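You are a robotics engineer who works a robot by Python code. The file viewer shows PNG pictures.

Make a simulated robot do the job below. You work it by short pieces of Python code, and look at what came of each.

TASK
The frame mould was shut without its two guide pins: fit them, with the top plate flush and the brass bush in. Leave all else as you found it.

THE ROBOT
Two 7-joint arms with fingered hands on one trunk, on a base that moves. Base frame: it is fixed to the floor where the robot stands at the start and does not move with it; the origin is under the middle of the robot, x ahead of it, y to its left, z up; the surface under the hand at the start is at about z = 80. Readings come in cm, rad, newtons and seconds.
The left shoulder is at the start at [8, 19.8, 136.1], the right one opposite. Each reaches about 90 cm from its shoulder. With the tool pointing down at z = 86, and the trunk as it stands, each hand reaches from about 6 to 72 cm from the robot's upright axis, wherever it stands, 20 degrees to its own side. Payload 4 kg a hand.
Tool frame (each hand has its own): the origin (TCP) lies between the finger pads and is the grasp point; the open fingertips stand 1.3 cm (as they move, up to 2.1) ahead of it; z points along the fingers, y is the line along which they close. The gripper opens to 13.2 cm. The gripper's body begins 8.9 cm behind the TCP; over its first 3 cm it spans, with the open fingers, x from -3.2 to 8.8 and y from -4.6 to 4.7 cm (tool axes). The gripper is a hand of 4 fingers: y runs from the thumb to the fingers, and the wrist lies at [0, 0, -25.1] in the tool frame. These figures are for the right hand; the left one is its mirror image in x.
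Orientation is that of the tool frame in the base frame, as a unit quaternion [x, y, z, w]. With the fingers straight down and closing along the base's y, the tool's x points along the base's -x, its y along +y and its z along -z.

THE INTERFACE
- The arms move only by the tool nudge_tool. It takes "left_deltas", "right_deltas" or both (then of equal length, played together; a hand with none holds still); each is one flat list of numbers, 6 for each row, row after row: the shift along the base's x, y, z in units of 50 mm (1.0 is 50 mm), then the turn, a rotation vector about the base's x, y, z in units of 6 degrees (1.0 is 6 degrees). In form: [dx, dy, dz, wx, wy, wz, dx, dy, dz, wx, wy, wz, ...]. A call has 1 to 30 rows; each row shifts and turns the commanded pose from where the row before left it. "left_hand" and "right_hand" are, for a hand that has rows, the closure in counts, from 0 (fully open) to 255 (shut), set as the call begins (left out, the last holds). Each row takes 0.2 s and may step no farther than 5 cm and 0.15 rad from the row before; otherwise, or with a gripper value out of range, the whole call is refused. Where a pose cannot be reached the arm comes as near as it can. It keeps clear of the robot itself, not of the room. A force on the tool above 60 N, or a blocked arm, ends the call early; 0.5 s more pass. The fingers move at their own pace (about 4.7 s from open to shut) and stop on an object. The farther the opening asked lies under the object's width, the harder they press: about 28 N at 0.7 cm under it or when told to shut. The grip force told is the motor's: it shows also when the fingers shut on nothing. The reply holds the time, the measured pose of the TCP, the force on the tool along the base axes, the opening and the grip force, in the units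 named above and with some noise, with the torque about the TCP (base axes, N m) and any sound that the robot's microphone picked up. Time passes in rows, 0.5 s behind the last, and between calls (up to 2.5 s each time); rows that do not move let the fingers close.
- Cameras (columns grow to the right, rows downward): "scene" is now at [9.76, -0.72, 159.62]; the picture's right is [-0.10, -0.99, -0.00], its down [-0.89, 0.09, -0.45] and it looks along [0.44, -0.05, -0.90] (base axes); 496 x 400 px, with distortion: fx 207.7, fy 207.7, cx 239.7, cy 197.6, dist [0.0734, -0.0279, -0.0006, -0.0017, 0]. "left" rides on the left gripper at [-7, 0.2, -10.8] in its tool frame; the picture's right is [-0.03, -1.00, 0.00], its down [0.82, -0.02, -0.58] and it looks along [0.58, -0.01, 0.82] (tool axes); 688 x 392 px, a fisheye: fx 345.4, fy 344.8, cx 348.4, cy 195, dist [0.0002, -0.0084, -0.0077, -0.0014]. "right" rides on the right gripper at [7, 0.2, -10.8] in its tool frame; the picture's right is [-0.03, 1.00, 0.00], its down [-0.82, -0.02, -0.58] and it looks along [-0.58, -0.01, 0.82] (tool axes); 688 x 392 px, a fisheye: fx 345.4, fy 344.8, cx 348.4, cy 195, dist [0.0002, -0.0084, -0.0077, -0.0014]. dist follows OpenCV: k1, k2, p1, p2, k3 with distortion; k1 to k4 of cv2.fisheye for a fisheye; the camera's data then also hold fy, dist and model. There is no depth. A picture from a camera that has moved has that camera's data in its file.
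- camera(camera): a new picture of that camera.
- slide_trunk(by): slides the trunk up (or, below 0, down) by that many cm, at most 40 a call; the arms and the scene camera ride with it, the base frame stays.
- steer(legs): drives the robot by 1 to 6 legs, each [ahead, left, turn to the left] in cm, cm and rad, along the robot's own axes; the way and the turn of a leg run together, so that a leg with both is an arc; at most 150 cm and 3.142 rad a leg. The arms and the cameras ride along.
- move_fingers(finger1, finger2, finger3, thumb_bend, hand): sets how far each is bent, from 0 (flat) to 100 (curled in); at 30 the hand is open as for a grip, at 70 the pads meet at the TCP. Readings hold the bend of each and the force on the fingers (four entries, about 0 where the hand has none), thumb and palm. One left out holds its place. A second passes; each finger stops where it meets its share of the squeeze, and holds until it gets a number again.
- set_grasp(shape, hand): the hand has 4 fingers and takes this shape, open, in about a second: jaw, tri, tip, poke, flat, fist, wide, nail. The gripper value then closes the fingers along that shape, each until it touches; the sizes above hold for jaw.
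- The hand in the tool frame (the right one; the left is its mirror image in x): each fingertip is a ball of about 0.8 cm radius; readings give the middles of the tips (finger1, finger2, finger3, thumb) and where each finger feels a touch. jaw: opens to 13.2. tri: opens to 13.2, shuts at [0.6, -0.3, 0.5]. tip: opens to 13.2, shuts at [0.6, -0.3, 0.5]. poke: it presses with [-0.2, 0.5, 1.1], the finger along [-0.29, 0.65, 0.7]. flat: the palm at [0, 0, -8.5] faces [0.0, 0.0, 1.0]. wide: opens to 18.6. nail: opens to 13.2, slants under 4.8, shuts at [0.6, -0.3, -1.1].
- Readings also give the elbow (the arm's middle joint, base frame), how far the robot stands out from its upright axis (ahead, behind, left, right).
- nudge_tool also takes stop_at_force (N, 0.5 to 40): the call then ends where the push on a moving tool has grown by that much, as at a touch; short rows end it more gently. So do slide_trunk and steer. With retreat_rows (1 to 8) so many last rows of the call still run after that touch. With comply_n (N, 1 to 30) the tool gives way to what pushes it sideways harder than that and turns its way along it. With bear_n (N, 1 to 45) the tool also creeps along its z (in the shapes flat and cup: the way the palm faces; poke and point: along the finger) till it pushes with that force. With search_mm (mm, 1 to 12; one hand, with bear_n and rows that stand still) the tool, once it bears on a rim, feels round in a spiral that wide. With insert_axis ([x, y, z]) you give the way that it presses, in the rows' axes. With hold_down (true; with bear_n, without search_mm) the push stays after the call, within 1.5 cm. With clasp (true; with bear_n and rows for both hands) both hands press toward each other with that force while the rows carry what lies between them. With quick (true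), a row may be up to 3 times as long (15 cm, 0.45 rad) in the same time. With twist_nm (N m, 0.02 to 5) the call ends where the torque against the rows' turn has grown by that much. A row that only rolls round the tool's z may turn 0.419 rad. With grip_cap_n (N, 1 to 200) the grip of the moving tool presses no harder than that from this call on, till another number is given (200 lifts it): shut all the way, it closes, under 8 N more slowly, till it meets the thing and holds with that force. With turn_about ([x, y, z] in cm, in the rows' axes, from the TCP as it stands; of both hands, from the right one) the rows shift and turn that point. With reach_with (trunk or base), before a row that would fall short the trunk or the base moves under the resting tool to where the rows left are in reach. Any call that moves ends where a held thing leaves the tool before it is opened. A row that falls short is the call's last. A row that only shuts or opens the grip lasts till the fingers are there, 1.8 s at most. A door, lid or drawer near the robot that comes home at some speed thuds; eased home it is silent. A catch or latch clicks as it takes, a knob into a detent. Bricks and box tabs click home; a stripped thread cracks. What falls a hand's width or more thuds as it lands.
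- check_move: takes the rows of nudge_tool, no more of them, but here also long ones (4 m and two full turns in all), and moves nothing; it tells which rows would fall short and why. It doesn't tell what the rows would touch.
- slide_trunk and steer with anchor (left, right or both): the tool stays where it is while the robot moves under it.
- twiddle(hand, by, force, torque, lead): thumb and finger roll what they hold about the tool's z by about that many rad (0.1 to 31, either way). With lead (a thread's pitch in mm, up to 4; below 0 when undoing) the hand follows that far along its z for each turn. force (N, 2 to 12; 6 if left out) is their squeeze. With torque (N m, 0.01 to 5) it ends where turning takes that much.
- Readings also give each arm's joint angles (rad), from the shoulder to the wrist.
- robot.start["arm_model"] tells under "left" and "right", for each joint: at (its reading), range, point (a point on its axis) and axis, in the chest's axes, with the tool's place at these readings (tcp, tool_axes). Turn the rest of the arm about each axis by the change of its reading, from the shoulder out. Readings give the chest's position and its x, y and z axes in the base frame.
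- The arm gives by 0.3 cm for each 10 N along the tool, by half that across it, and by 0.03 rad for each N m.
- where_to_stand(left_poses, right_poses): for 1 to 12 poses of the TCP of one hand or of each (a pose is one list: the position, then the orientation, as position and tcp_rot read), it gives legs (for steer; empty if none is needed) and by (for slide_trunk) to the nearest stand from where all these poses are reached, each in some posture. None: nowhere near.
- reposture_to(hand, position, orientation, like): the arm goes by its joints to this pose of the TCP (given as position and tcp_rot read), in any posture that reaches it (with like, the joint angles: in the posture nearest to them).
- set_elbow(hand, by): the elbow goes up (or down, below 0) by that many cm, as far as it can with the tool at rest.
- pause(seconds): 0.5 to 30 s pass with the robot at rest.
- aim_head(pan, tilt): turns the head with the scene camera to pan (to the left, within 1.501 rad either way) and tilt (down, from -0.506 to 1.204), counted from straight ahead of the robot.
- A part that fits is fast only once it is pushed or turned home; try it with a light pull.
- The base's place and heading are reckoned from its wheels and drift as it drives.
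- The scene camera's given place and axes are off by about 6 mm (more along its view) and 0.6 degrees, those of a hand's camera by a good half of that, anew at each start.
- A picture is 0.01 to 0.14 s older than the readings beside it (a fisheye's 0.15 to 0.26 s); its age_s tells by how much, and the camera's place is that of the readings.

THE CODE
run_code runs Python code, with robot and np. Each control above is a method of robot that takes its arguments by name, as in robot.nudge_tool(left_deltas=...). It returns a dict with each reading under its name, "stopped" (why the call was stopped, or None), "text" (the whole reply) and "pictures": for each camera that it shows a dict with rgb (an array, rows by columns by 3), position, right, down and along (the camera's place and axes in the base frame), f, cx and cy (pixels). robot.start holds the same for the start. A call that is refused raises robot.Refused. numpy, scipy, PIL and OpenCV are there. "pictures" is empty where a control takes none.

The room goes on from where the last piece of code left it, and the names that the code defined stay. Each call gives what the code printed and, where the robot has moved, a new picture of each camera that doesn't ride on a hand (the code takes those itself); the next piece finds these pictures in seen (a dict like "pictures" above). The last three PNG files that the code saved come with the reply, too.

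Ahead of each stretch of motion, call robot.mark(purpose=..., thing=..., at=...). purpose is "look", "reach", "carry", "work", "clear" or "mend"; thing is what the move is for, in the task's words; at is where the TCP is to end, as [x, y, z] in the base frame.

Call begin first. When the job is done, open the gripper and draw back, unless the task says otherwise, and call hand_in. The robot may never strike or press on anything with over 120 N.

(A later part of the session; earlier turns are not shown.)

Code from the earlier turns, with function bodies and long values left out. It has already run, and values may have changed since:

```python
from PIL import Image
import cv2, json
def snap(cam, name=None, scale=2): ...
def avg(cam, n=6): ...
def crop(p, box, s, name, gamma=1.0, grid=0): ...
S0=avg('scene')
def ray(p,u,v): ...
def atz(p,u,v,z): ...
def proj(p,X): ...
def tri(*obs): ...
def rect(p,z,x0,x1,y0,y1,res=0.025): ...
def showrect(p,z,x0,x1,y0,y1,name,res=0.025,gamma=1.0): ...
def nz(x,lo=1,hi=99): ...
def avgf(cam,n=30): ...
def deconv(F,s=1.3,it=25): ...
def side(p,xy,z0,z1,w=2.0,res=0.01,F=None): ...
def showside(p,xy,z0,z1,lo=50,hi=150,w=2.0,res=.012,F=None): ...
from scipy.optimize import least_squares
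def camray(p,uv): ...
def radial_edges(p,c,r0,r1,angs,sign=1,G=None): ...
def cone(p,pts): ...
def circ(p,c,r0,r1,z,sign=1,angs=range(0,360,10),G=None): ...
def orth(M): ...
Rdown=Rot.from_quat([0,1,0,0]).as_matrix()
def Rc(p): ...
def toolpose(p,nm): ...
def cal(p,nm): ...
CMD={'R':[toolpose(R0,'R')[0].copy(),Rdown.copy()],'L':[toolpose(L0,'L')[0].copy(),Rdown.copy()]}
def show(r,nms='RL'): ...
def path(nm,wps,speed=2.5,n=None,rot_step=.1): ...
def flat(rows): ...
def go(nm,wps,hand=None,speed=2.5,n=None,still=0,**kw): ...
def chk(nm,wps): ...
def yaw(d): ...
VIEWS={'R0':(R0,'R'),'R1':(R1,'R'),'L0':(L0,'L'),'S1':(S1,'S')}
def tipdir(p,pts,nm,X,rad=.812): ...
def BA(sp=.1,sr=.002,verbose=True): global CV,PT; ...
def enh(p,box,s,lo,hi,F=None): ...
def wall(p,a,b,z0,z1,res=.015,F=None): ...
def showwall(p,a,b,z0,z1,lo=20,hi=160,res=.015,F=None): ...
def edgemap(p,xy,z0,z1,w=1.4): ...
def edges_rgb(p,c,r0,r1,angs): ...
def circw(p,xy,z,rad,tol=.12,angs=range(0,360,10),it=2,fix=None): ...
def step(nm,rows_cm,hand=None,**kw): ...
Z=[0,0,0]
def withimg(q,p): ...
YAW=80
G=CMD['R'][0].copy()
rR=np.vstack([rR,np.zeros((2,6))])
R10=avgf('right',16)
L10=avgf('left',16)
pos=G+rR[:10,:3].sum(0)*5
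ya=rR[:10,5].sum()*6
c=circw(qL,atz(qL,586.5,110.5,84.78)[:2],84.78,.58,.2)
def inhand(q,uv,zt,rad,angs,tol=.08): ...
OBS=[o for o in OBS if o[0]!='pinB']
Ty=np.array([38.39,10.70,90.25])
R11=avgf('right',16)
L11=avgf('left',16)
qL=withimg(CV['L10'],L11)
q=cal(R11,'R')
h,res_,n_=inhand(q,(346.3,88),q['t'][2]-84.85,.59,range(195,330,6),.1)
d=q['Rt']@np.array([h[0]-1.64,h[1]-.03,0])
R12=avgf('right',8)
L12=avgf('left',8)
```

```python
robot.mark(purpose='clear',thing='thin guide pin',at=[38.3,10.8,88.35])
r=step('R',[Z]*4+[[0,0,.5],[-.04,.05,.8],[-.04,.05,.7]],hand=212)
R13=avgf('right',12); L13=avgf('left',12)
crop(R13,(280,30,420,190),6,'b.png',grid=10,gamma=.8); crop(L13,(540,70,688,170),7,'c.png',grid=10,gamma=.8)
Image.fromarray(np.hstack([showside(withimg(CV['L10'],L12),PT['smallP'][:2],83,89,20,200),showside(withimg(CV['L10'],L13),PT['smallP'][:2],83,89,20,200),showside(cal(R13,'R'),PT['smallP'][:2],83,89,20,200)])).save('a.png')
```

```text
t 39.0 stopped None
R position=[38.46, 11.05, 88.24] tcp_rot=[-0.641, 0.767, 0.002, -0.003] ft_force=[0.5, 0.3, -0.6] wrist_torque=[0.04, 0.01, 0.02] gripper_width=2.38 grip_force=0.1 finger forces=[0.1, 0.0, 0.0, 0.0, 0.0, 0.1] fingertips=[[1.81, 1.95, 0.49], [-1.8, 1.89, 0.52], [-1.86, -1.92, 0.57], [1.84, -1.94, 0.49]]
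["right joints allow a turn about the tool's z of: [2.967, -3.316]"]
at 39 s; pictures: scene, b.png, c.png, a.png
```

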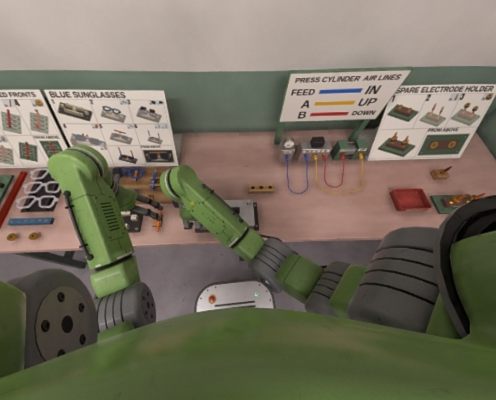

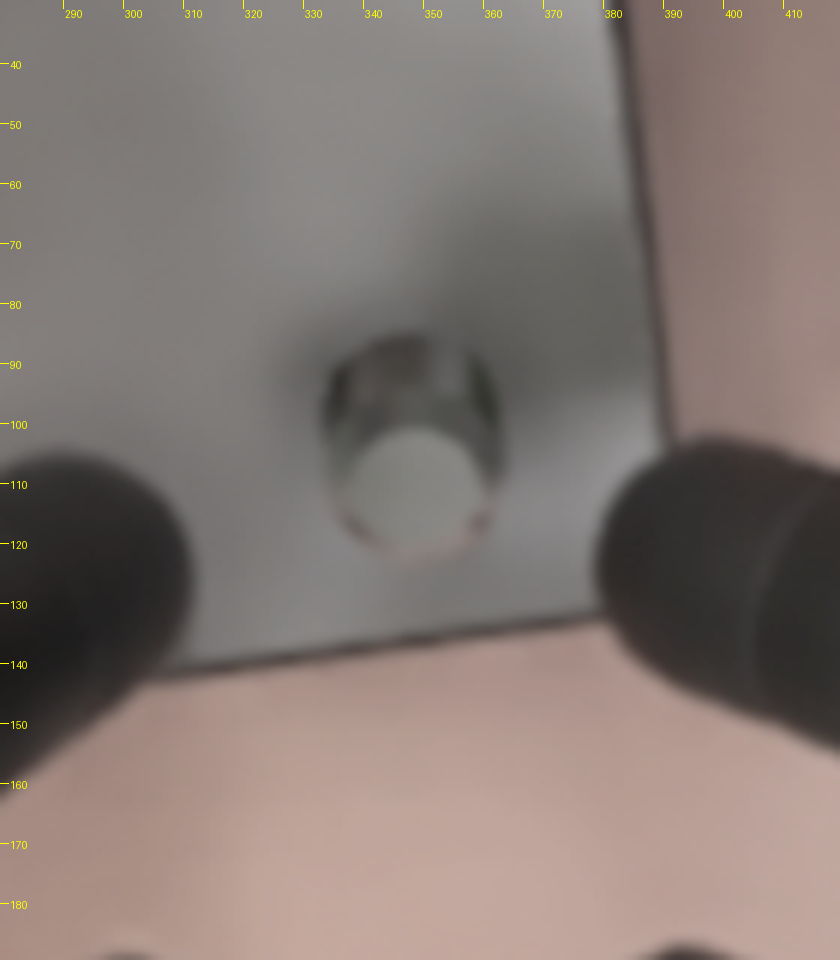

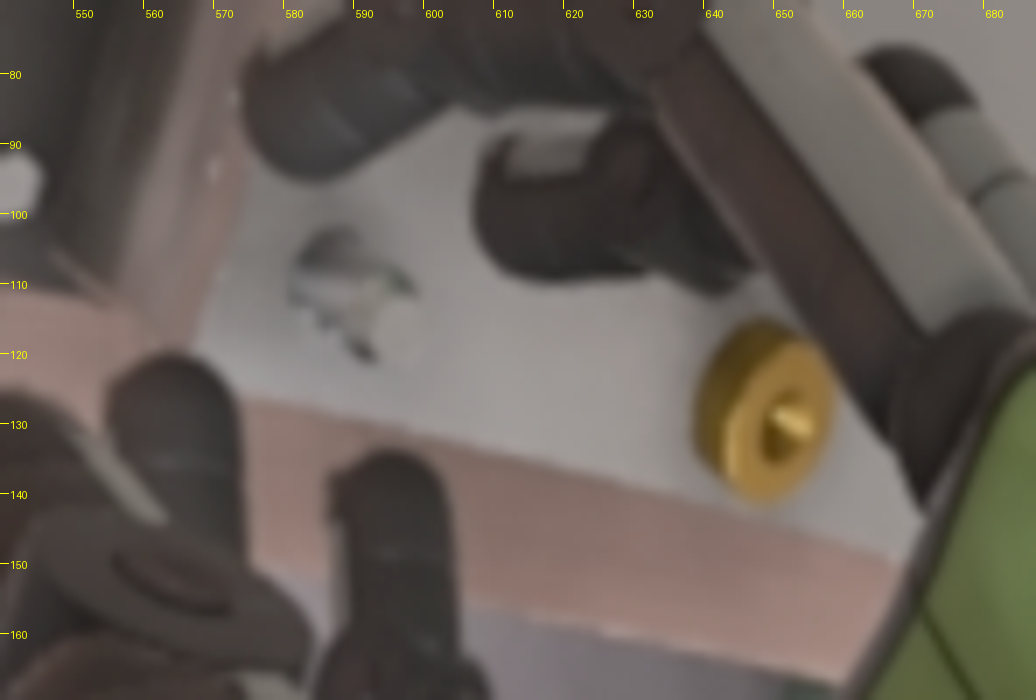

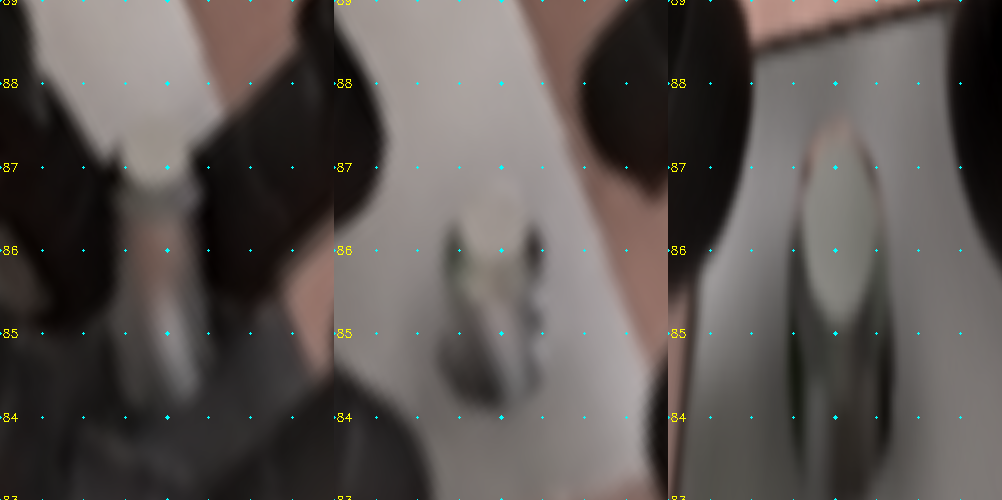

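```python
robot.mark(purpose='work',thing='thin guide pin',at=[38.3,10.75,87.6])
P1=CMD['R'][0].copy()
r=step('R',[Z]*4+[[0,0,-.2]]*11,hand=255,stop_at_force=20)
L14=avgf('left',4); crop(L14,(540,70,688,170),7,'c.png',grid=10,gamma=.8)
R14=avgf('right',3); crop(R14,(280,30,420,190),5,'b.png',grid=10,gamma=.8); print(cal(R14,'R')['t'],P1)
```

```text
t 43.1 stopped stopped in row 14 (right hand): the force on the tool changed by as much as was asked; the commanded pose now lies on the row's line, as far along as the tool got
R position=[38.37, 10.98, 87.65] tcp_rot=[-0.642, 0.767, 0.001, -0.004] ft_force=[-0.1, 1.0, 5.6] wrist_torque=[-0.06, 0.04, -0.01] gripper_width=0.01 grip_force=5.0 finger forces=[0.0, 0.0, 0.1, 0.1, 0.1, 0.1] fingertips=[[1.77, 0.54, 0.48], [-1.81, 0.61, 0.63], [-1.75, -0.59, 0.63], [1.86, -0.6, 0.59]]
["right joints allow a turn about the tool's z of: [2.967, -3.316]", "stopped in row 14 (right hand): the force on the tool changed by as much as was asked; the commanded pose now lies on the row's line, as far along as the tool got"]
[38.463 10.959 87.688] [38.303 10.745 88.35 ]
at 43 s; pictures: scene, c.png, b.png
```

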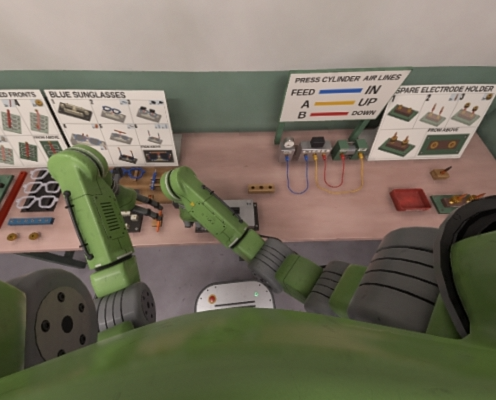

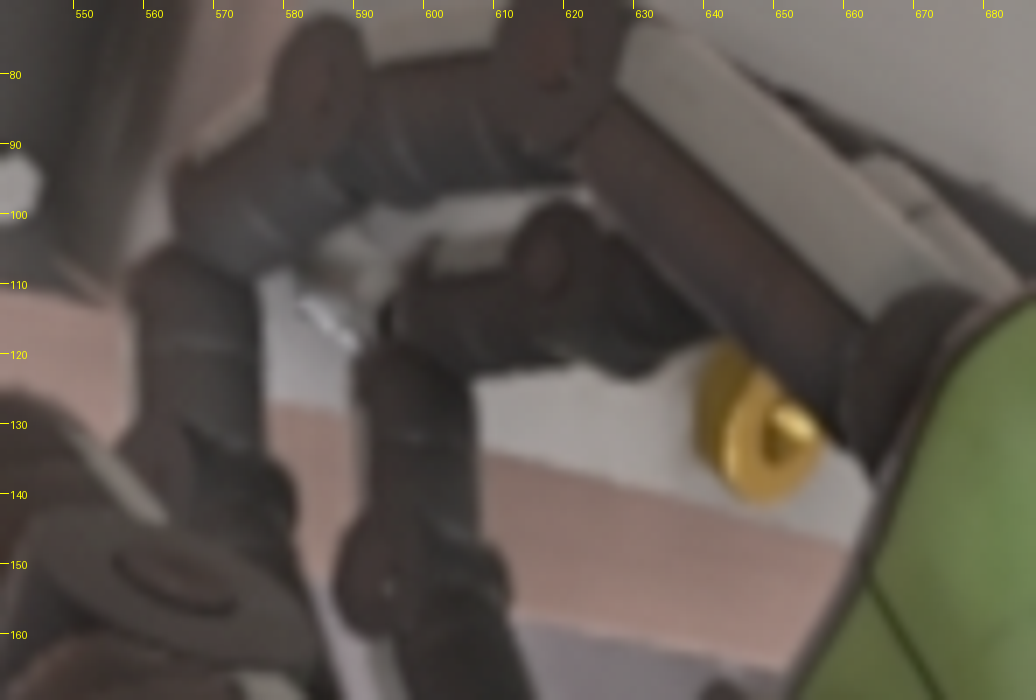

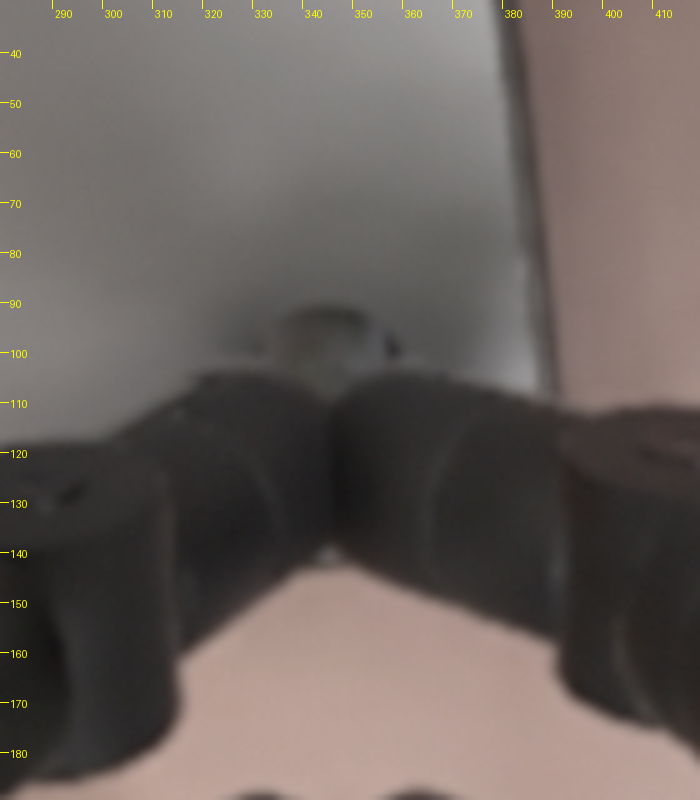

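```python
print('base top corner',tri((CV['R0'],523.5,80.5),(CV['R1'],504,32)))
b=PT['baseFRb']
for v,uv in(('R0',(523.5,80.5)),('R1',(504,32))):
    zs=np.arange(80,82,.01); e=np.linalg.norm(proj(CV[v],np.c_[np.tile(b[:2],(len(zs),1)),zs])-uv,axis=1); print(v,zs[e.argmin()],e.min())
robot.mark(purpose='work',thing='thin guide pin',at=[38.3,10.75,87.5])
r=step('R',[[0,0,-.15]]*12,stop_at_force=30)
R15=avgf('right',3); crop(R15,(280,30,420,190),5,'b.png',grid=10,gamma=.8); print(cal(R15,'R')['t'])
L15=avgf('left',4); crop(L15,(540,70,688,170),7,'c.png',grid=10,gamma=.8)
```

```text
base top corner (array([ 46.44, -12.69,  81.34]), [0.03, 0.03])
R0 81.20000000000061 0.16025854125933392
R1 81.07000000000055 0.14975645891257913
t 45.8 stopped stopped in row 11 (right hand): the force on the tool changed by as much as was asked; the commanded pose now lies on the row's line, as far along as the tool got
R position=[38.54, 11.07, 87.6] tcp_rot=[-0.64, 0.768, -0.007, -0.003] ft_force=[-1.6, -1.1, 7.9] wrist_torque=[-0.18, 0.04, -0.06] gripper_width=0.01 grip_force=5.2 finger forces=[0.0, 0.1, 0.0, 0.0, 0.0, 0.0] fingertips=[[1.81, 0.72, 0.42], [-1.81, 0.61, 0.63], [-1.75, -0.59, 0.63], [1.95, -0.49, 0.48]]
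["right joints allow a turn about the tool's z of: [2.967, -3.316]", "stopped in row 11 (right hand): the force on the tool changed by as much as was asked; the commanded pose now lies on the row's line, as far along as the tool got"]
[38.495 11.044 87.627]
at 46 s; pictures: scene, b.png, c.png
```

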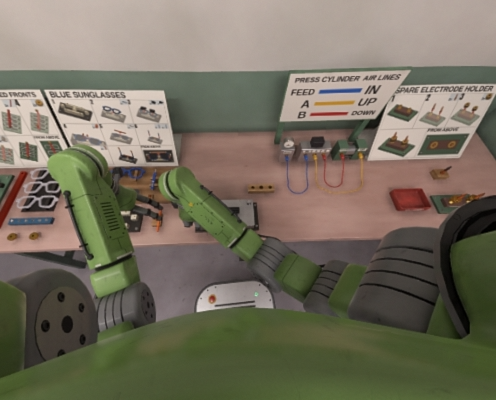

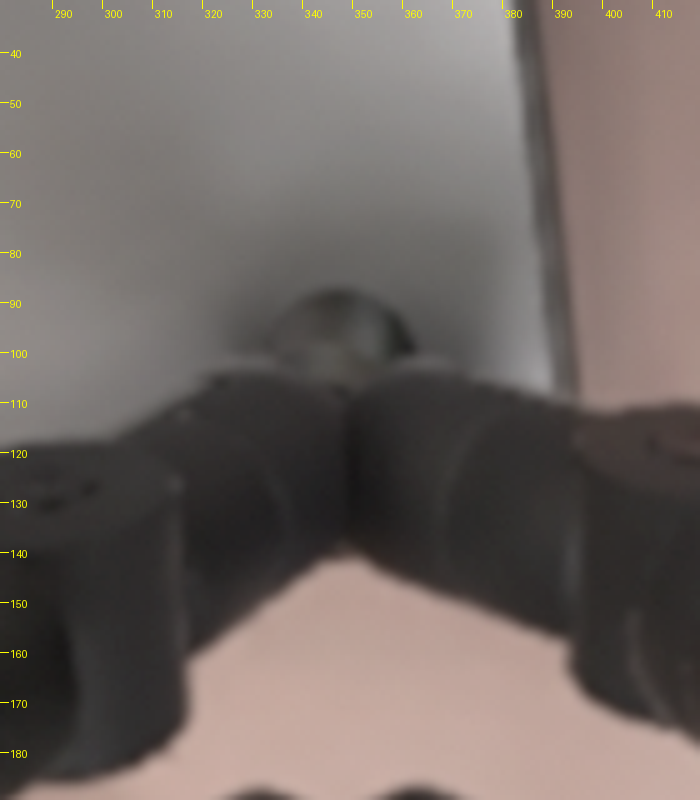

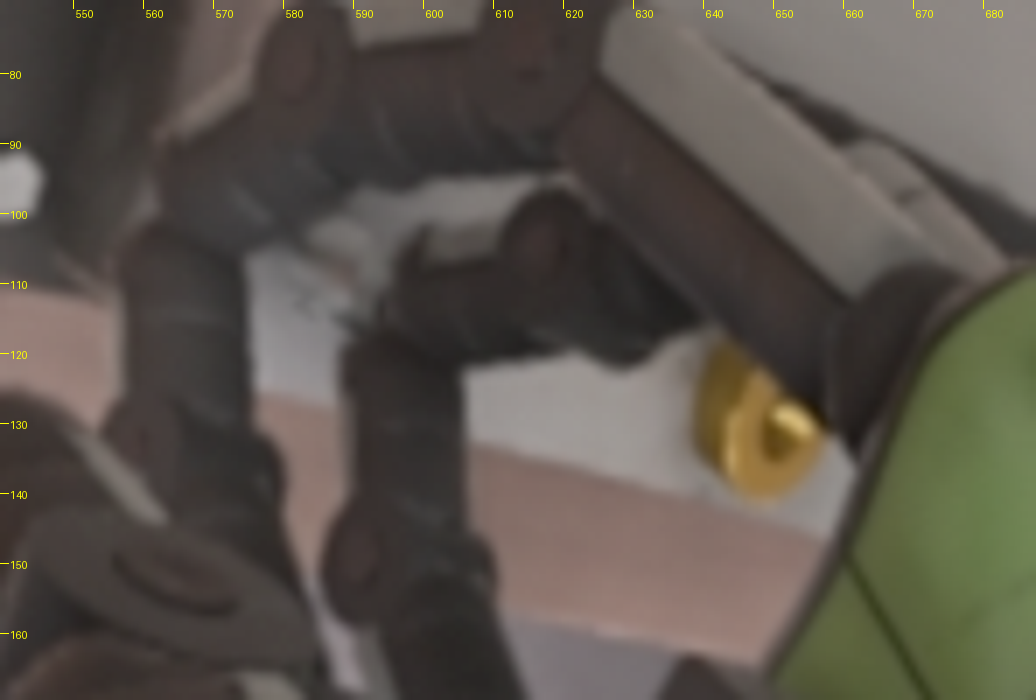

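```python
qs=[(CV['L10'],(630,105,670,150)),(CV['L0'],(505,148,545,193)),(CV['R0'],(648,0,688,45))]
print(tri((CV['L10'],650.7,129.5),(CV['L0'],527.3,172)))
# silhouette of the head: yellow mask edges
def sil(p,c,r0,r1,angs):
    G=(p['F'][...,0]-p['F'][...,2])/(p['F'].mean(2)+10); return radial_edges(p,c,r0,r1,list(angs),-1,G)
sa=sil(CV['L10'],(648.5,128),6,17,range(0,360,8)); sb=sil(CV['L0'],(526,170),9,19,range(80,245,8)); sc=sil(CV['R0'],(678,18),6,19,range(75,225,8))
th=np.linspace(0,2*np.pi,90,endpoint=False)
def ring(x,z): return np.c_[x[0]+x[2]*np.cos(th),x[1]+x[2]*np.sin(th),np.full(len(th),z)]
from scipy.spatial import ConvexHull
def res(x):
    o=[]
    for (q,_),s in zip(qs,(sa,sb,sc)):
        eq=ConvexHull(proj(q,np.vstack([ring(x,x[3]),ring(x,x[4])]))).equations; o+=list((s@eq[:,:2].T+eq[:,2]).max(1))
    return np.array(o)
f=least_squares(res,[37.4,.5,1.2,84.9,85.7],loss='soft_l1',diff_step=1e-4); print(f.x,np.std(f.fun))
ims=[]
for q,b in qs:
    a=np.ascontiguousarray(enh(q,b,11,0,200))
    for z,col in((84.85,(255,0,0)),(f.x[4],(0,255,0))):
        for u,v in proj(q,ring(f.x,z))[::3]: cv2.circle(a,(int((u-b[0]+.5)*11),int((v-b[1]+.5)*11)),1,col,-1)
    ims.append(a)
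Image.fromarray(np.hstack(ims)).save('a.png')
CMD['R'][0]=P1*[1,1,0]+[0,0,87.4]
chk('R',[((38.5,10.6,91.5),),((41,6,96),yaw(65)),((46.7,-25,95.5),yaw(0))])
```

```text
(array([37.69,  0.68, 85.82]), [0.1, 0.1])
[37.519  0.414  1.161 84.919 85.714] 0.37514389151106625
every row is in reach
right fingertips at the last pose, as now bent (base frame): [[45.2, -23.9, 94.9], [48.8, -24.0, 94.8], [48.8, -25.2, 94.8], [45.1, -25.1, 94.9]]
at 46 s; pictures: scene, a.png
```

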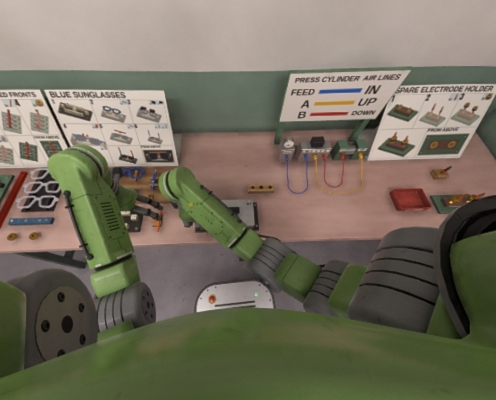

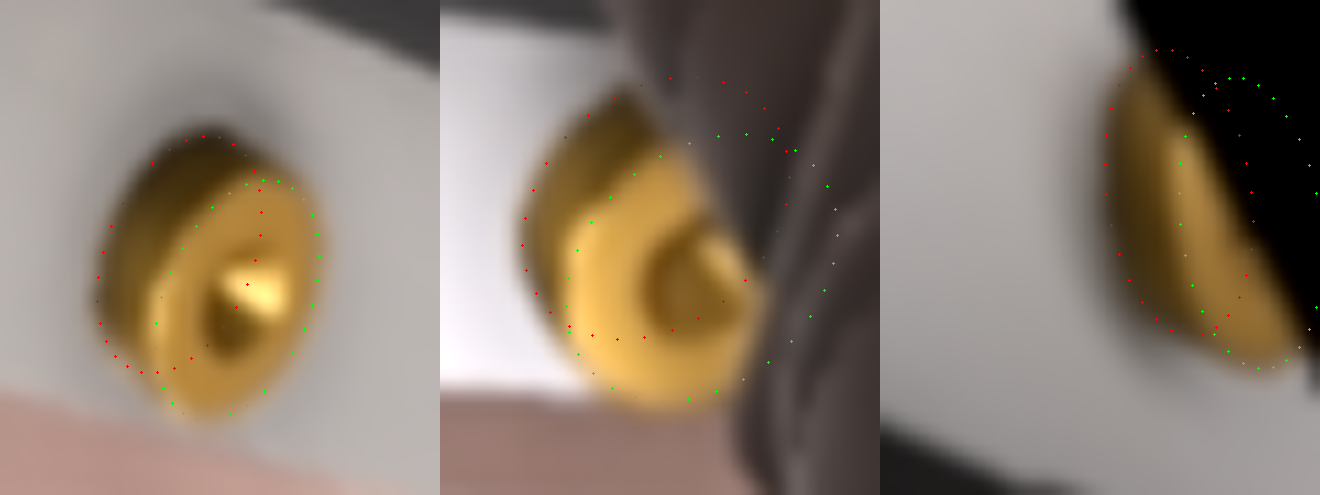

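```python
robot.mark(purpose='clear',thing='frame mould',at=[45.5,-25,97])
r=go('R',[((38.5,10.6,91.5),),((41,5,96),yaw(65)),((45.5,-25,97),yaw(0))],hand=0,n=24)
R16=avgf('right',12); L16=avgf('left',12); S2=avgf('scene',8)
crop(R16,(0,0,688,392),2,'a.png'); crop(L16,(500,0,688,180),6,'b.png',gamma=.8)
Image.fromarray(np.hstack([np.array(crop(S0,(180,165,300,245),6,'t.png')),np.array(crop(S2,(180,165,300,245),6,'t.png'))])).save('c.png')
import os; os.remove('t.png')
```

```text
t 51.5 stopped None
R position=[45.85, -24.47, 97.0] tcp_rot=[0.003, 1.0, -0.001, -0.004] ft_force=[0.0, -0.5, 0.3] wrist_torque=[-0.03, 0.01, -0.01] gripper_width=13.13 grip_force=0.1 finger forces=[0.0, 0.0, 0.1, 0.1, 0.0, 0.0] fingertips=[[1.74, 7.37, 0.46], [-1.77, 7.31, 0.52], [-1.83, -7.39, 0.52], [1.73, -7.35, 0.52]]
["right joints allow a turn about the tool's z of: [2.793, -3.491]"]
at 52 s; pictures: scene, a.png, b.png, c.png
```

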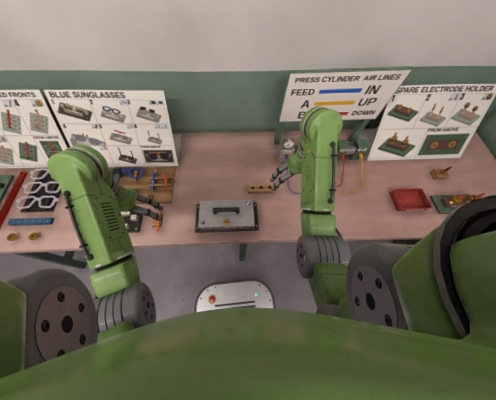

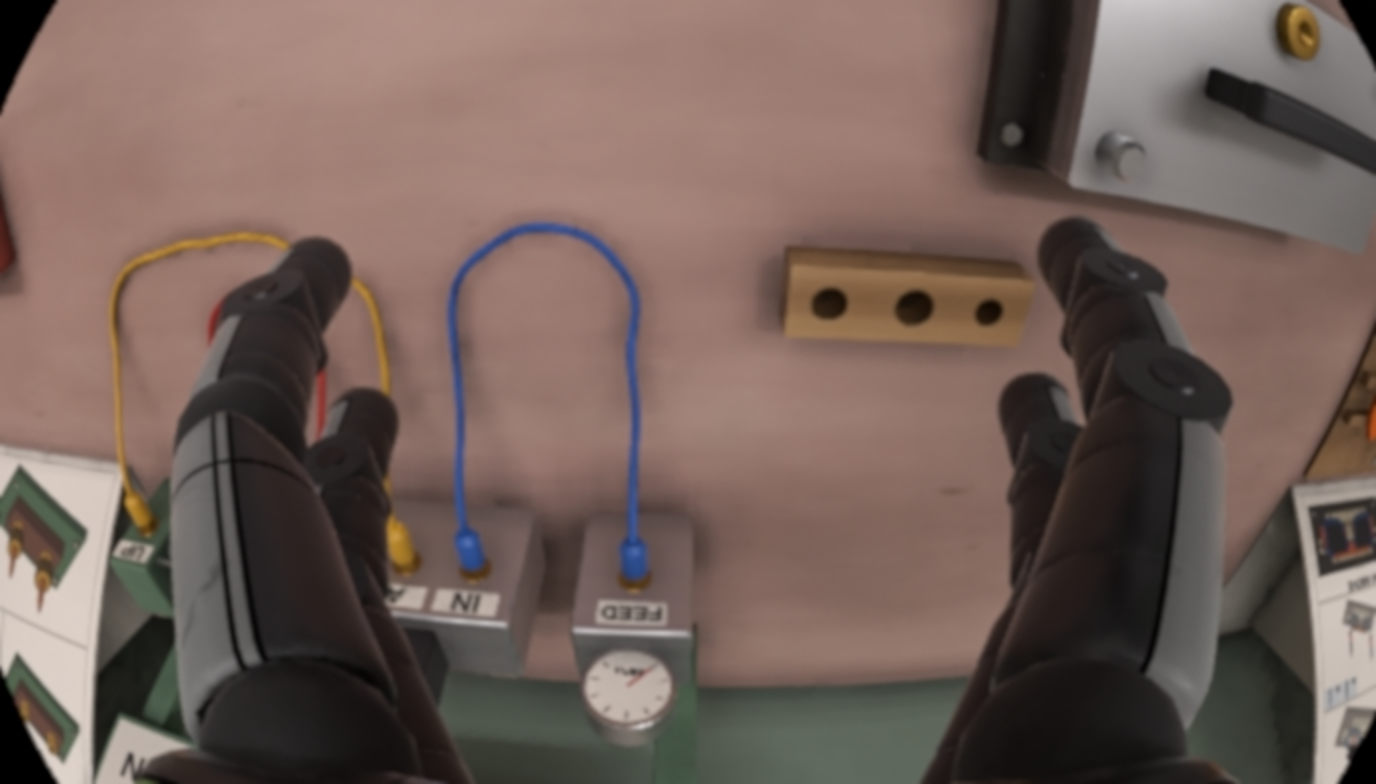

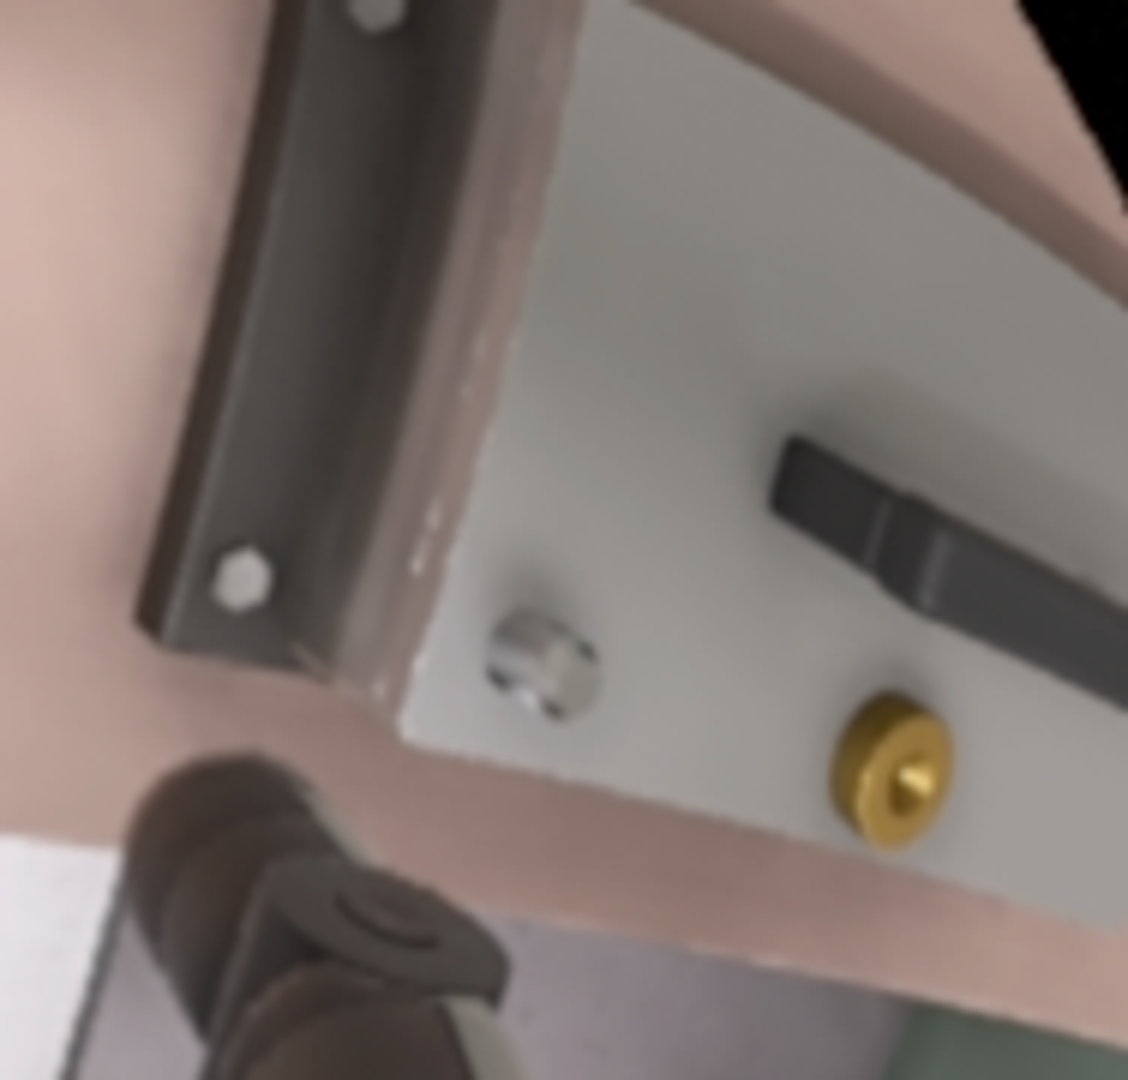

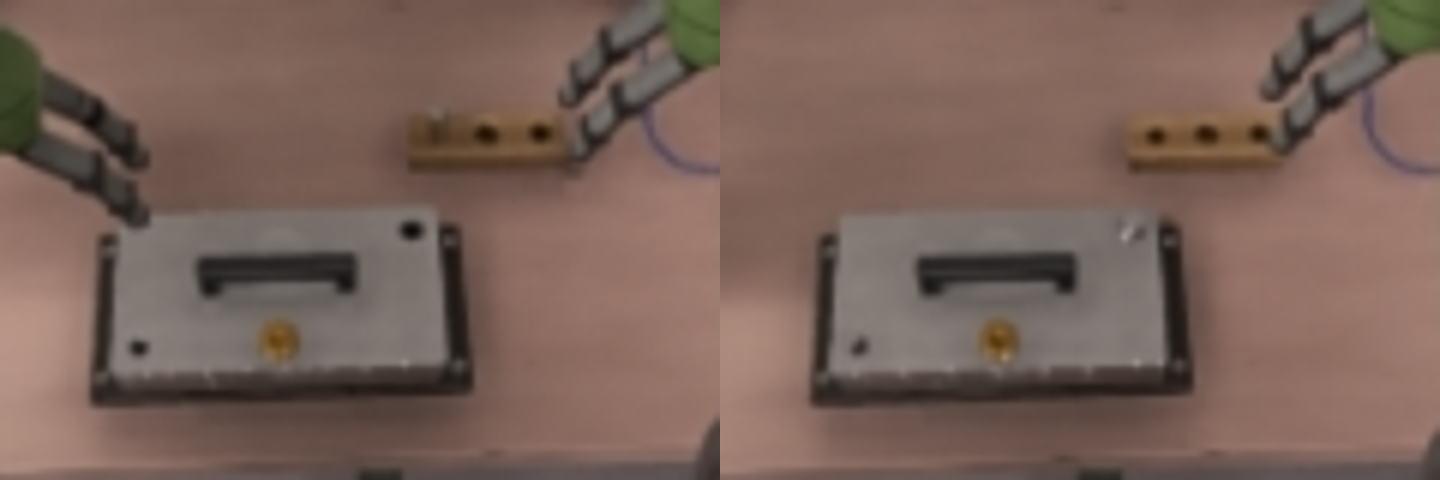

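```python
qL=withimg(CV['L10'],L16); qR=cal(R16,'R')
a=atz(qL,594,10,84.85)[:2]; b=atz(qL,567,118,84.85)[:2]; u=(b-a)/np.linalg.norm(b-a)
a2=atz(qR,549,2,84.85)[:2]; b2=atz(qR,535,88,84.85)[:2]; u2=(b2-a2)/np.linalg.norm(b2-a2)
Image.fromarray(np.vstack([np.hstack([showwall(qL,a,a+11*u,79,86,20,170),showwall(qR,a2,a2+9*u2,79,86,10,140)])])).save('a.png')
Image.fromarray(np.hstack([showside(qL,PT['smallP'][:2],83,88,40,190),showside(qR,PT['bigP'][:2],83,88,40,190)])).save('b.png')
```

```text
at 52 s; pictures: a.png, b.png
```

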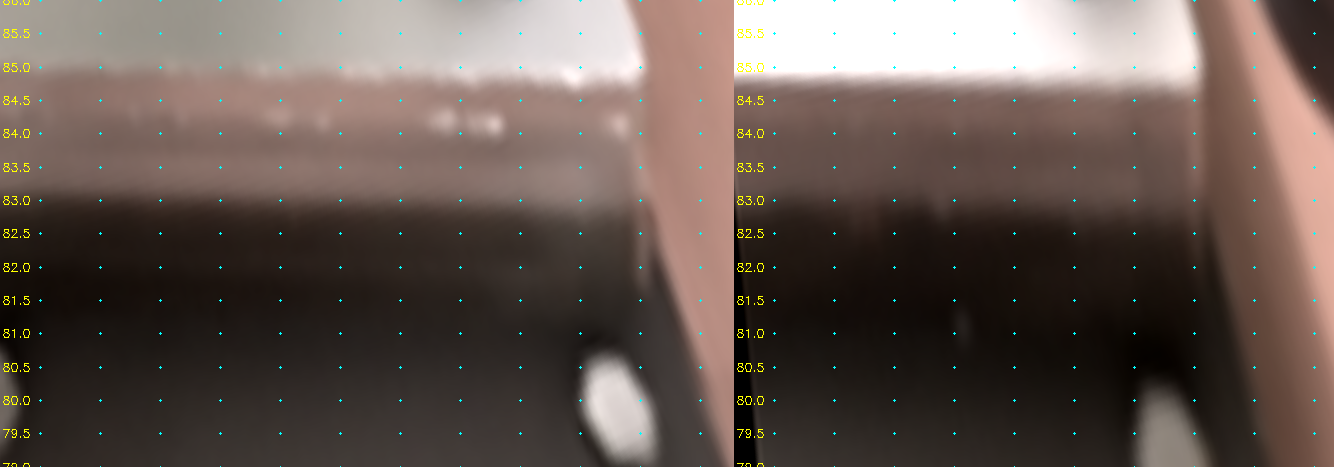

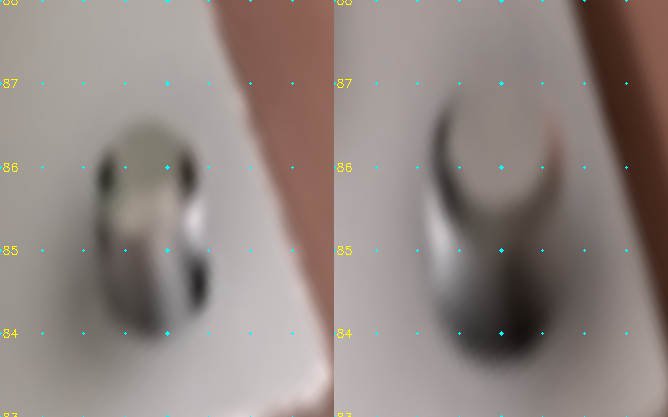

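Request:
hand_in()

```text
Handed in.
```

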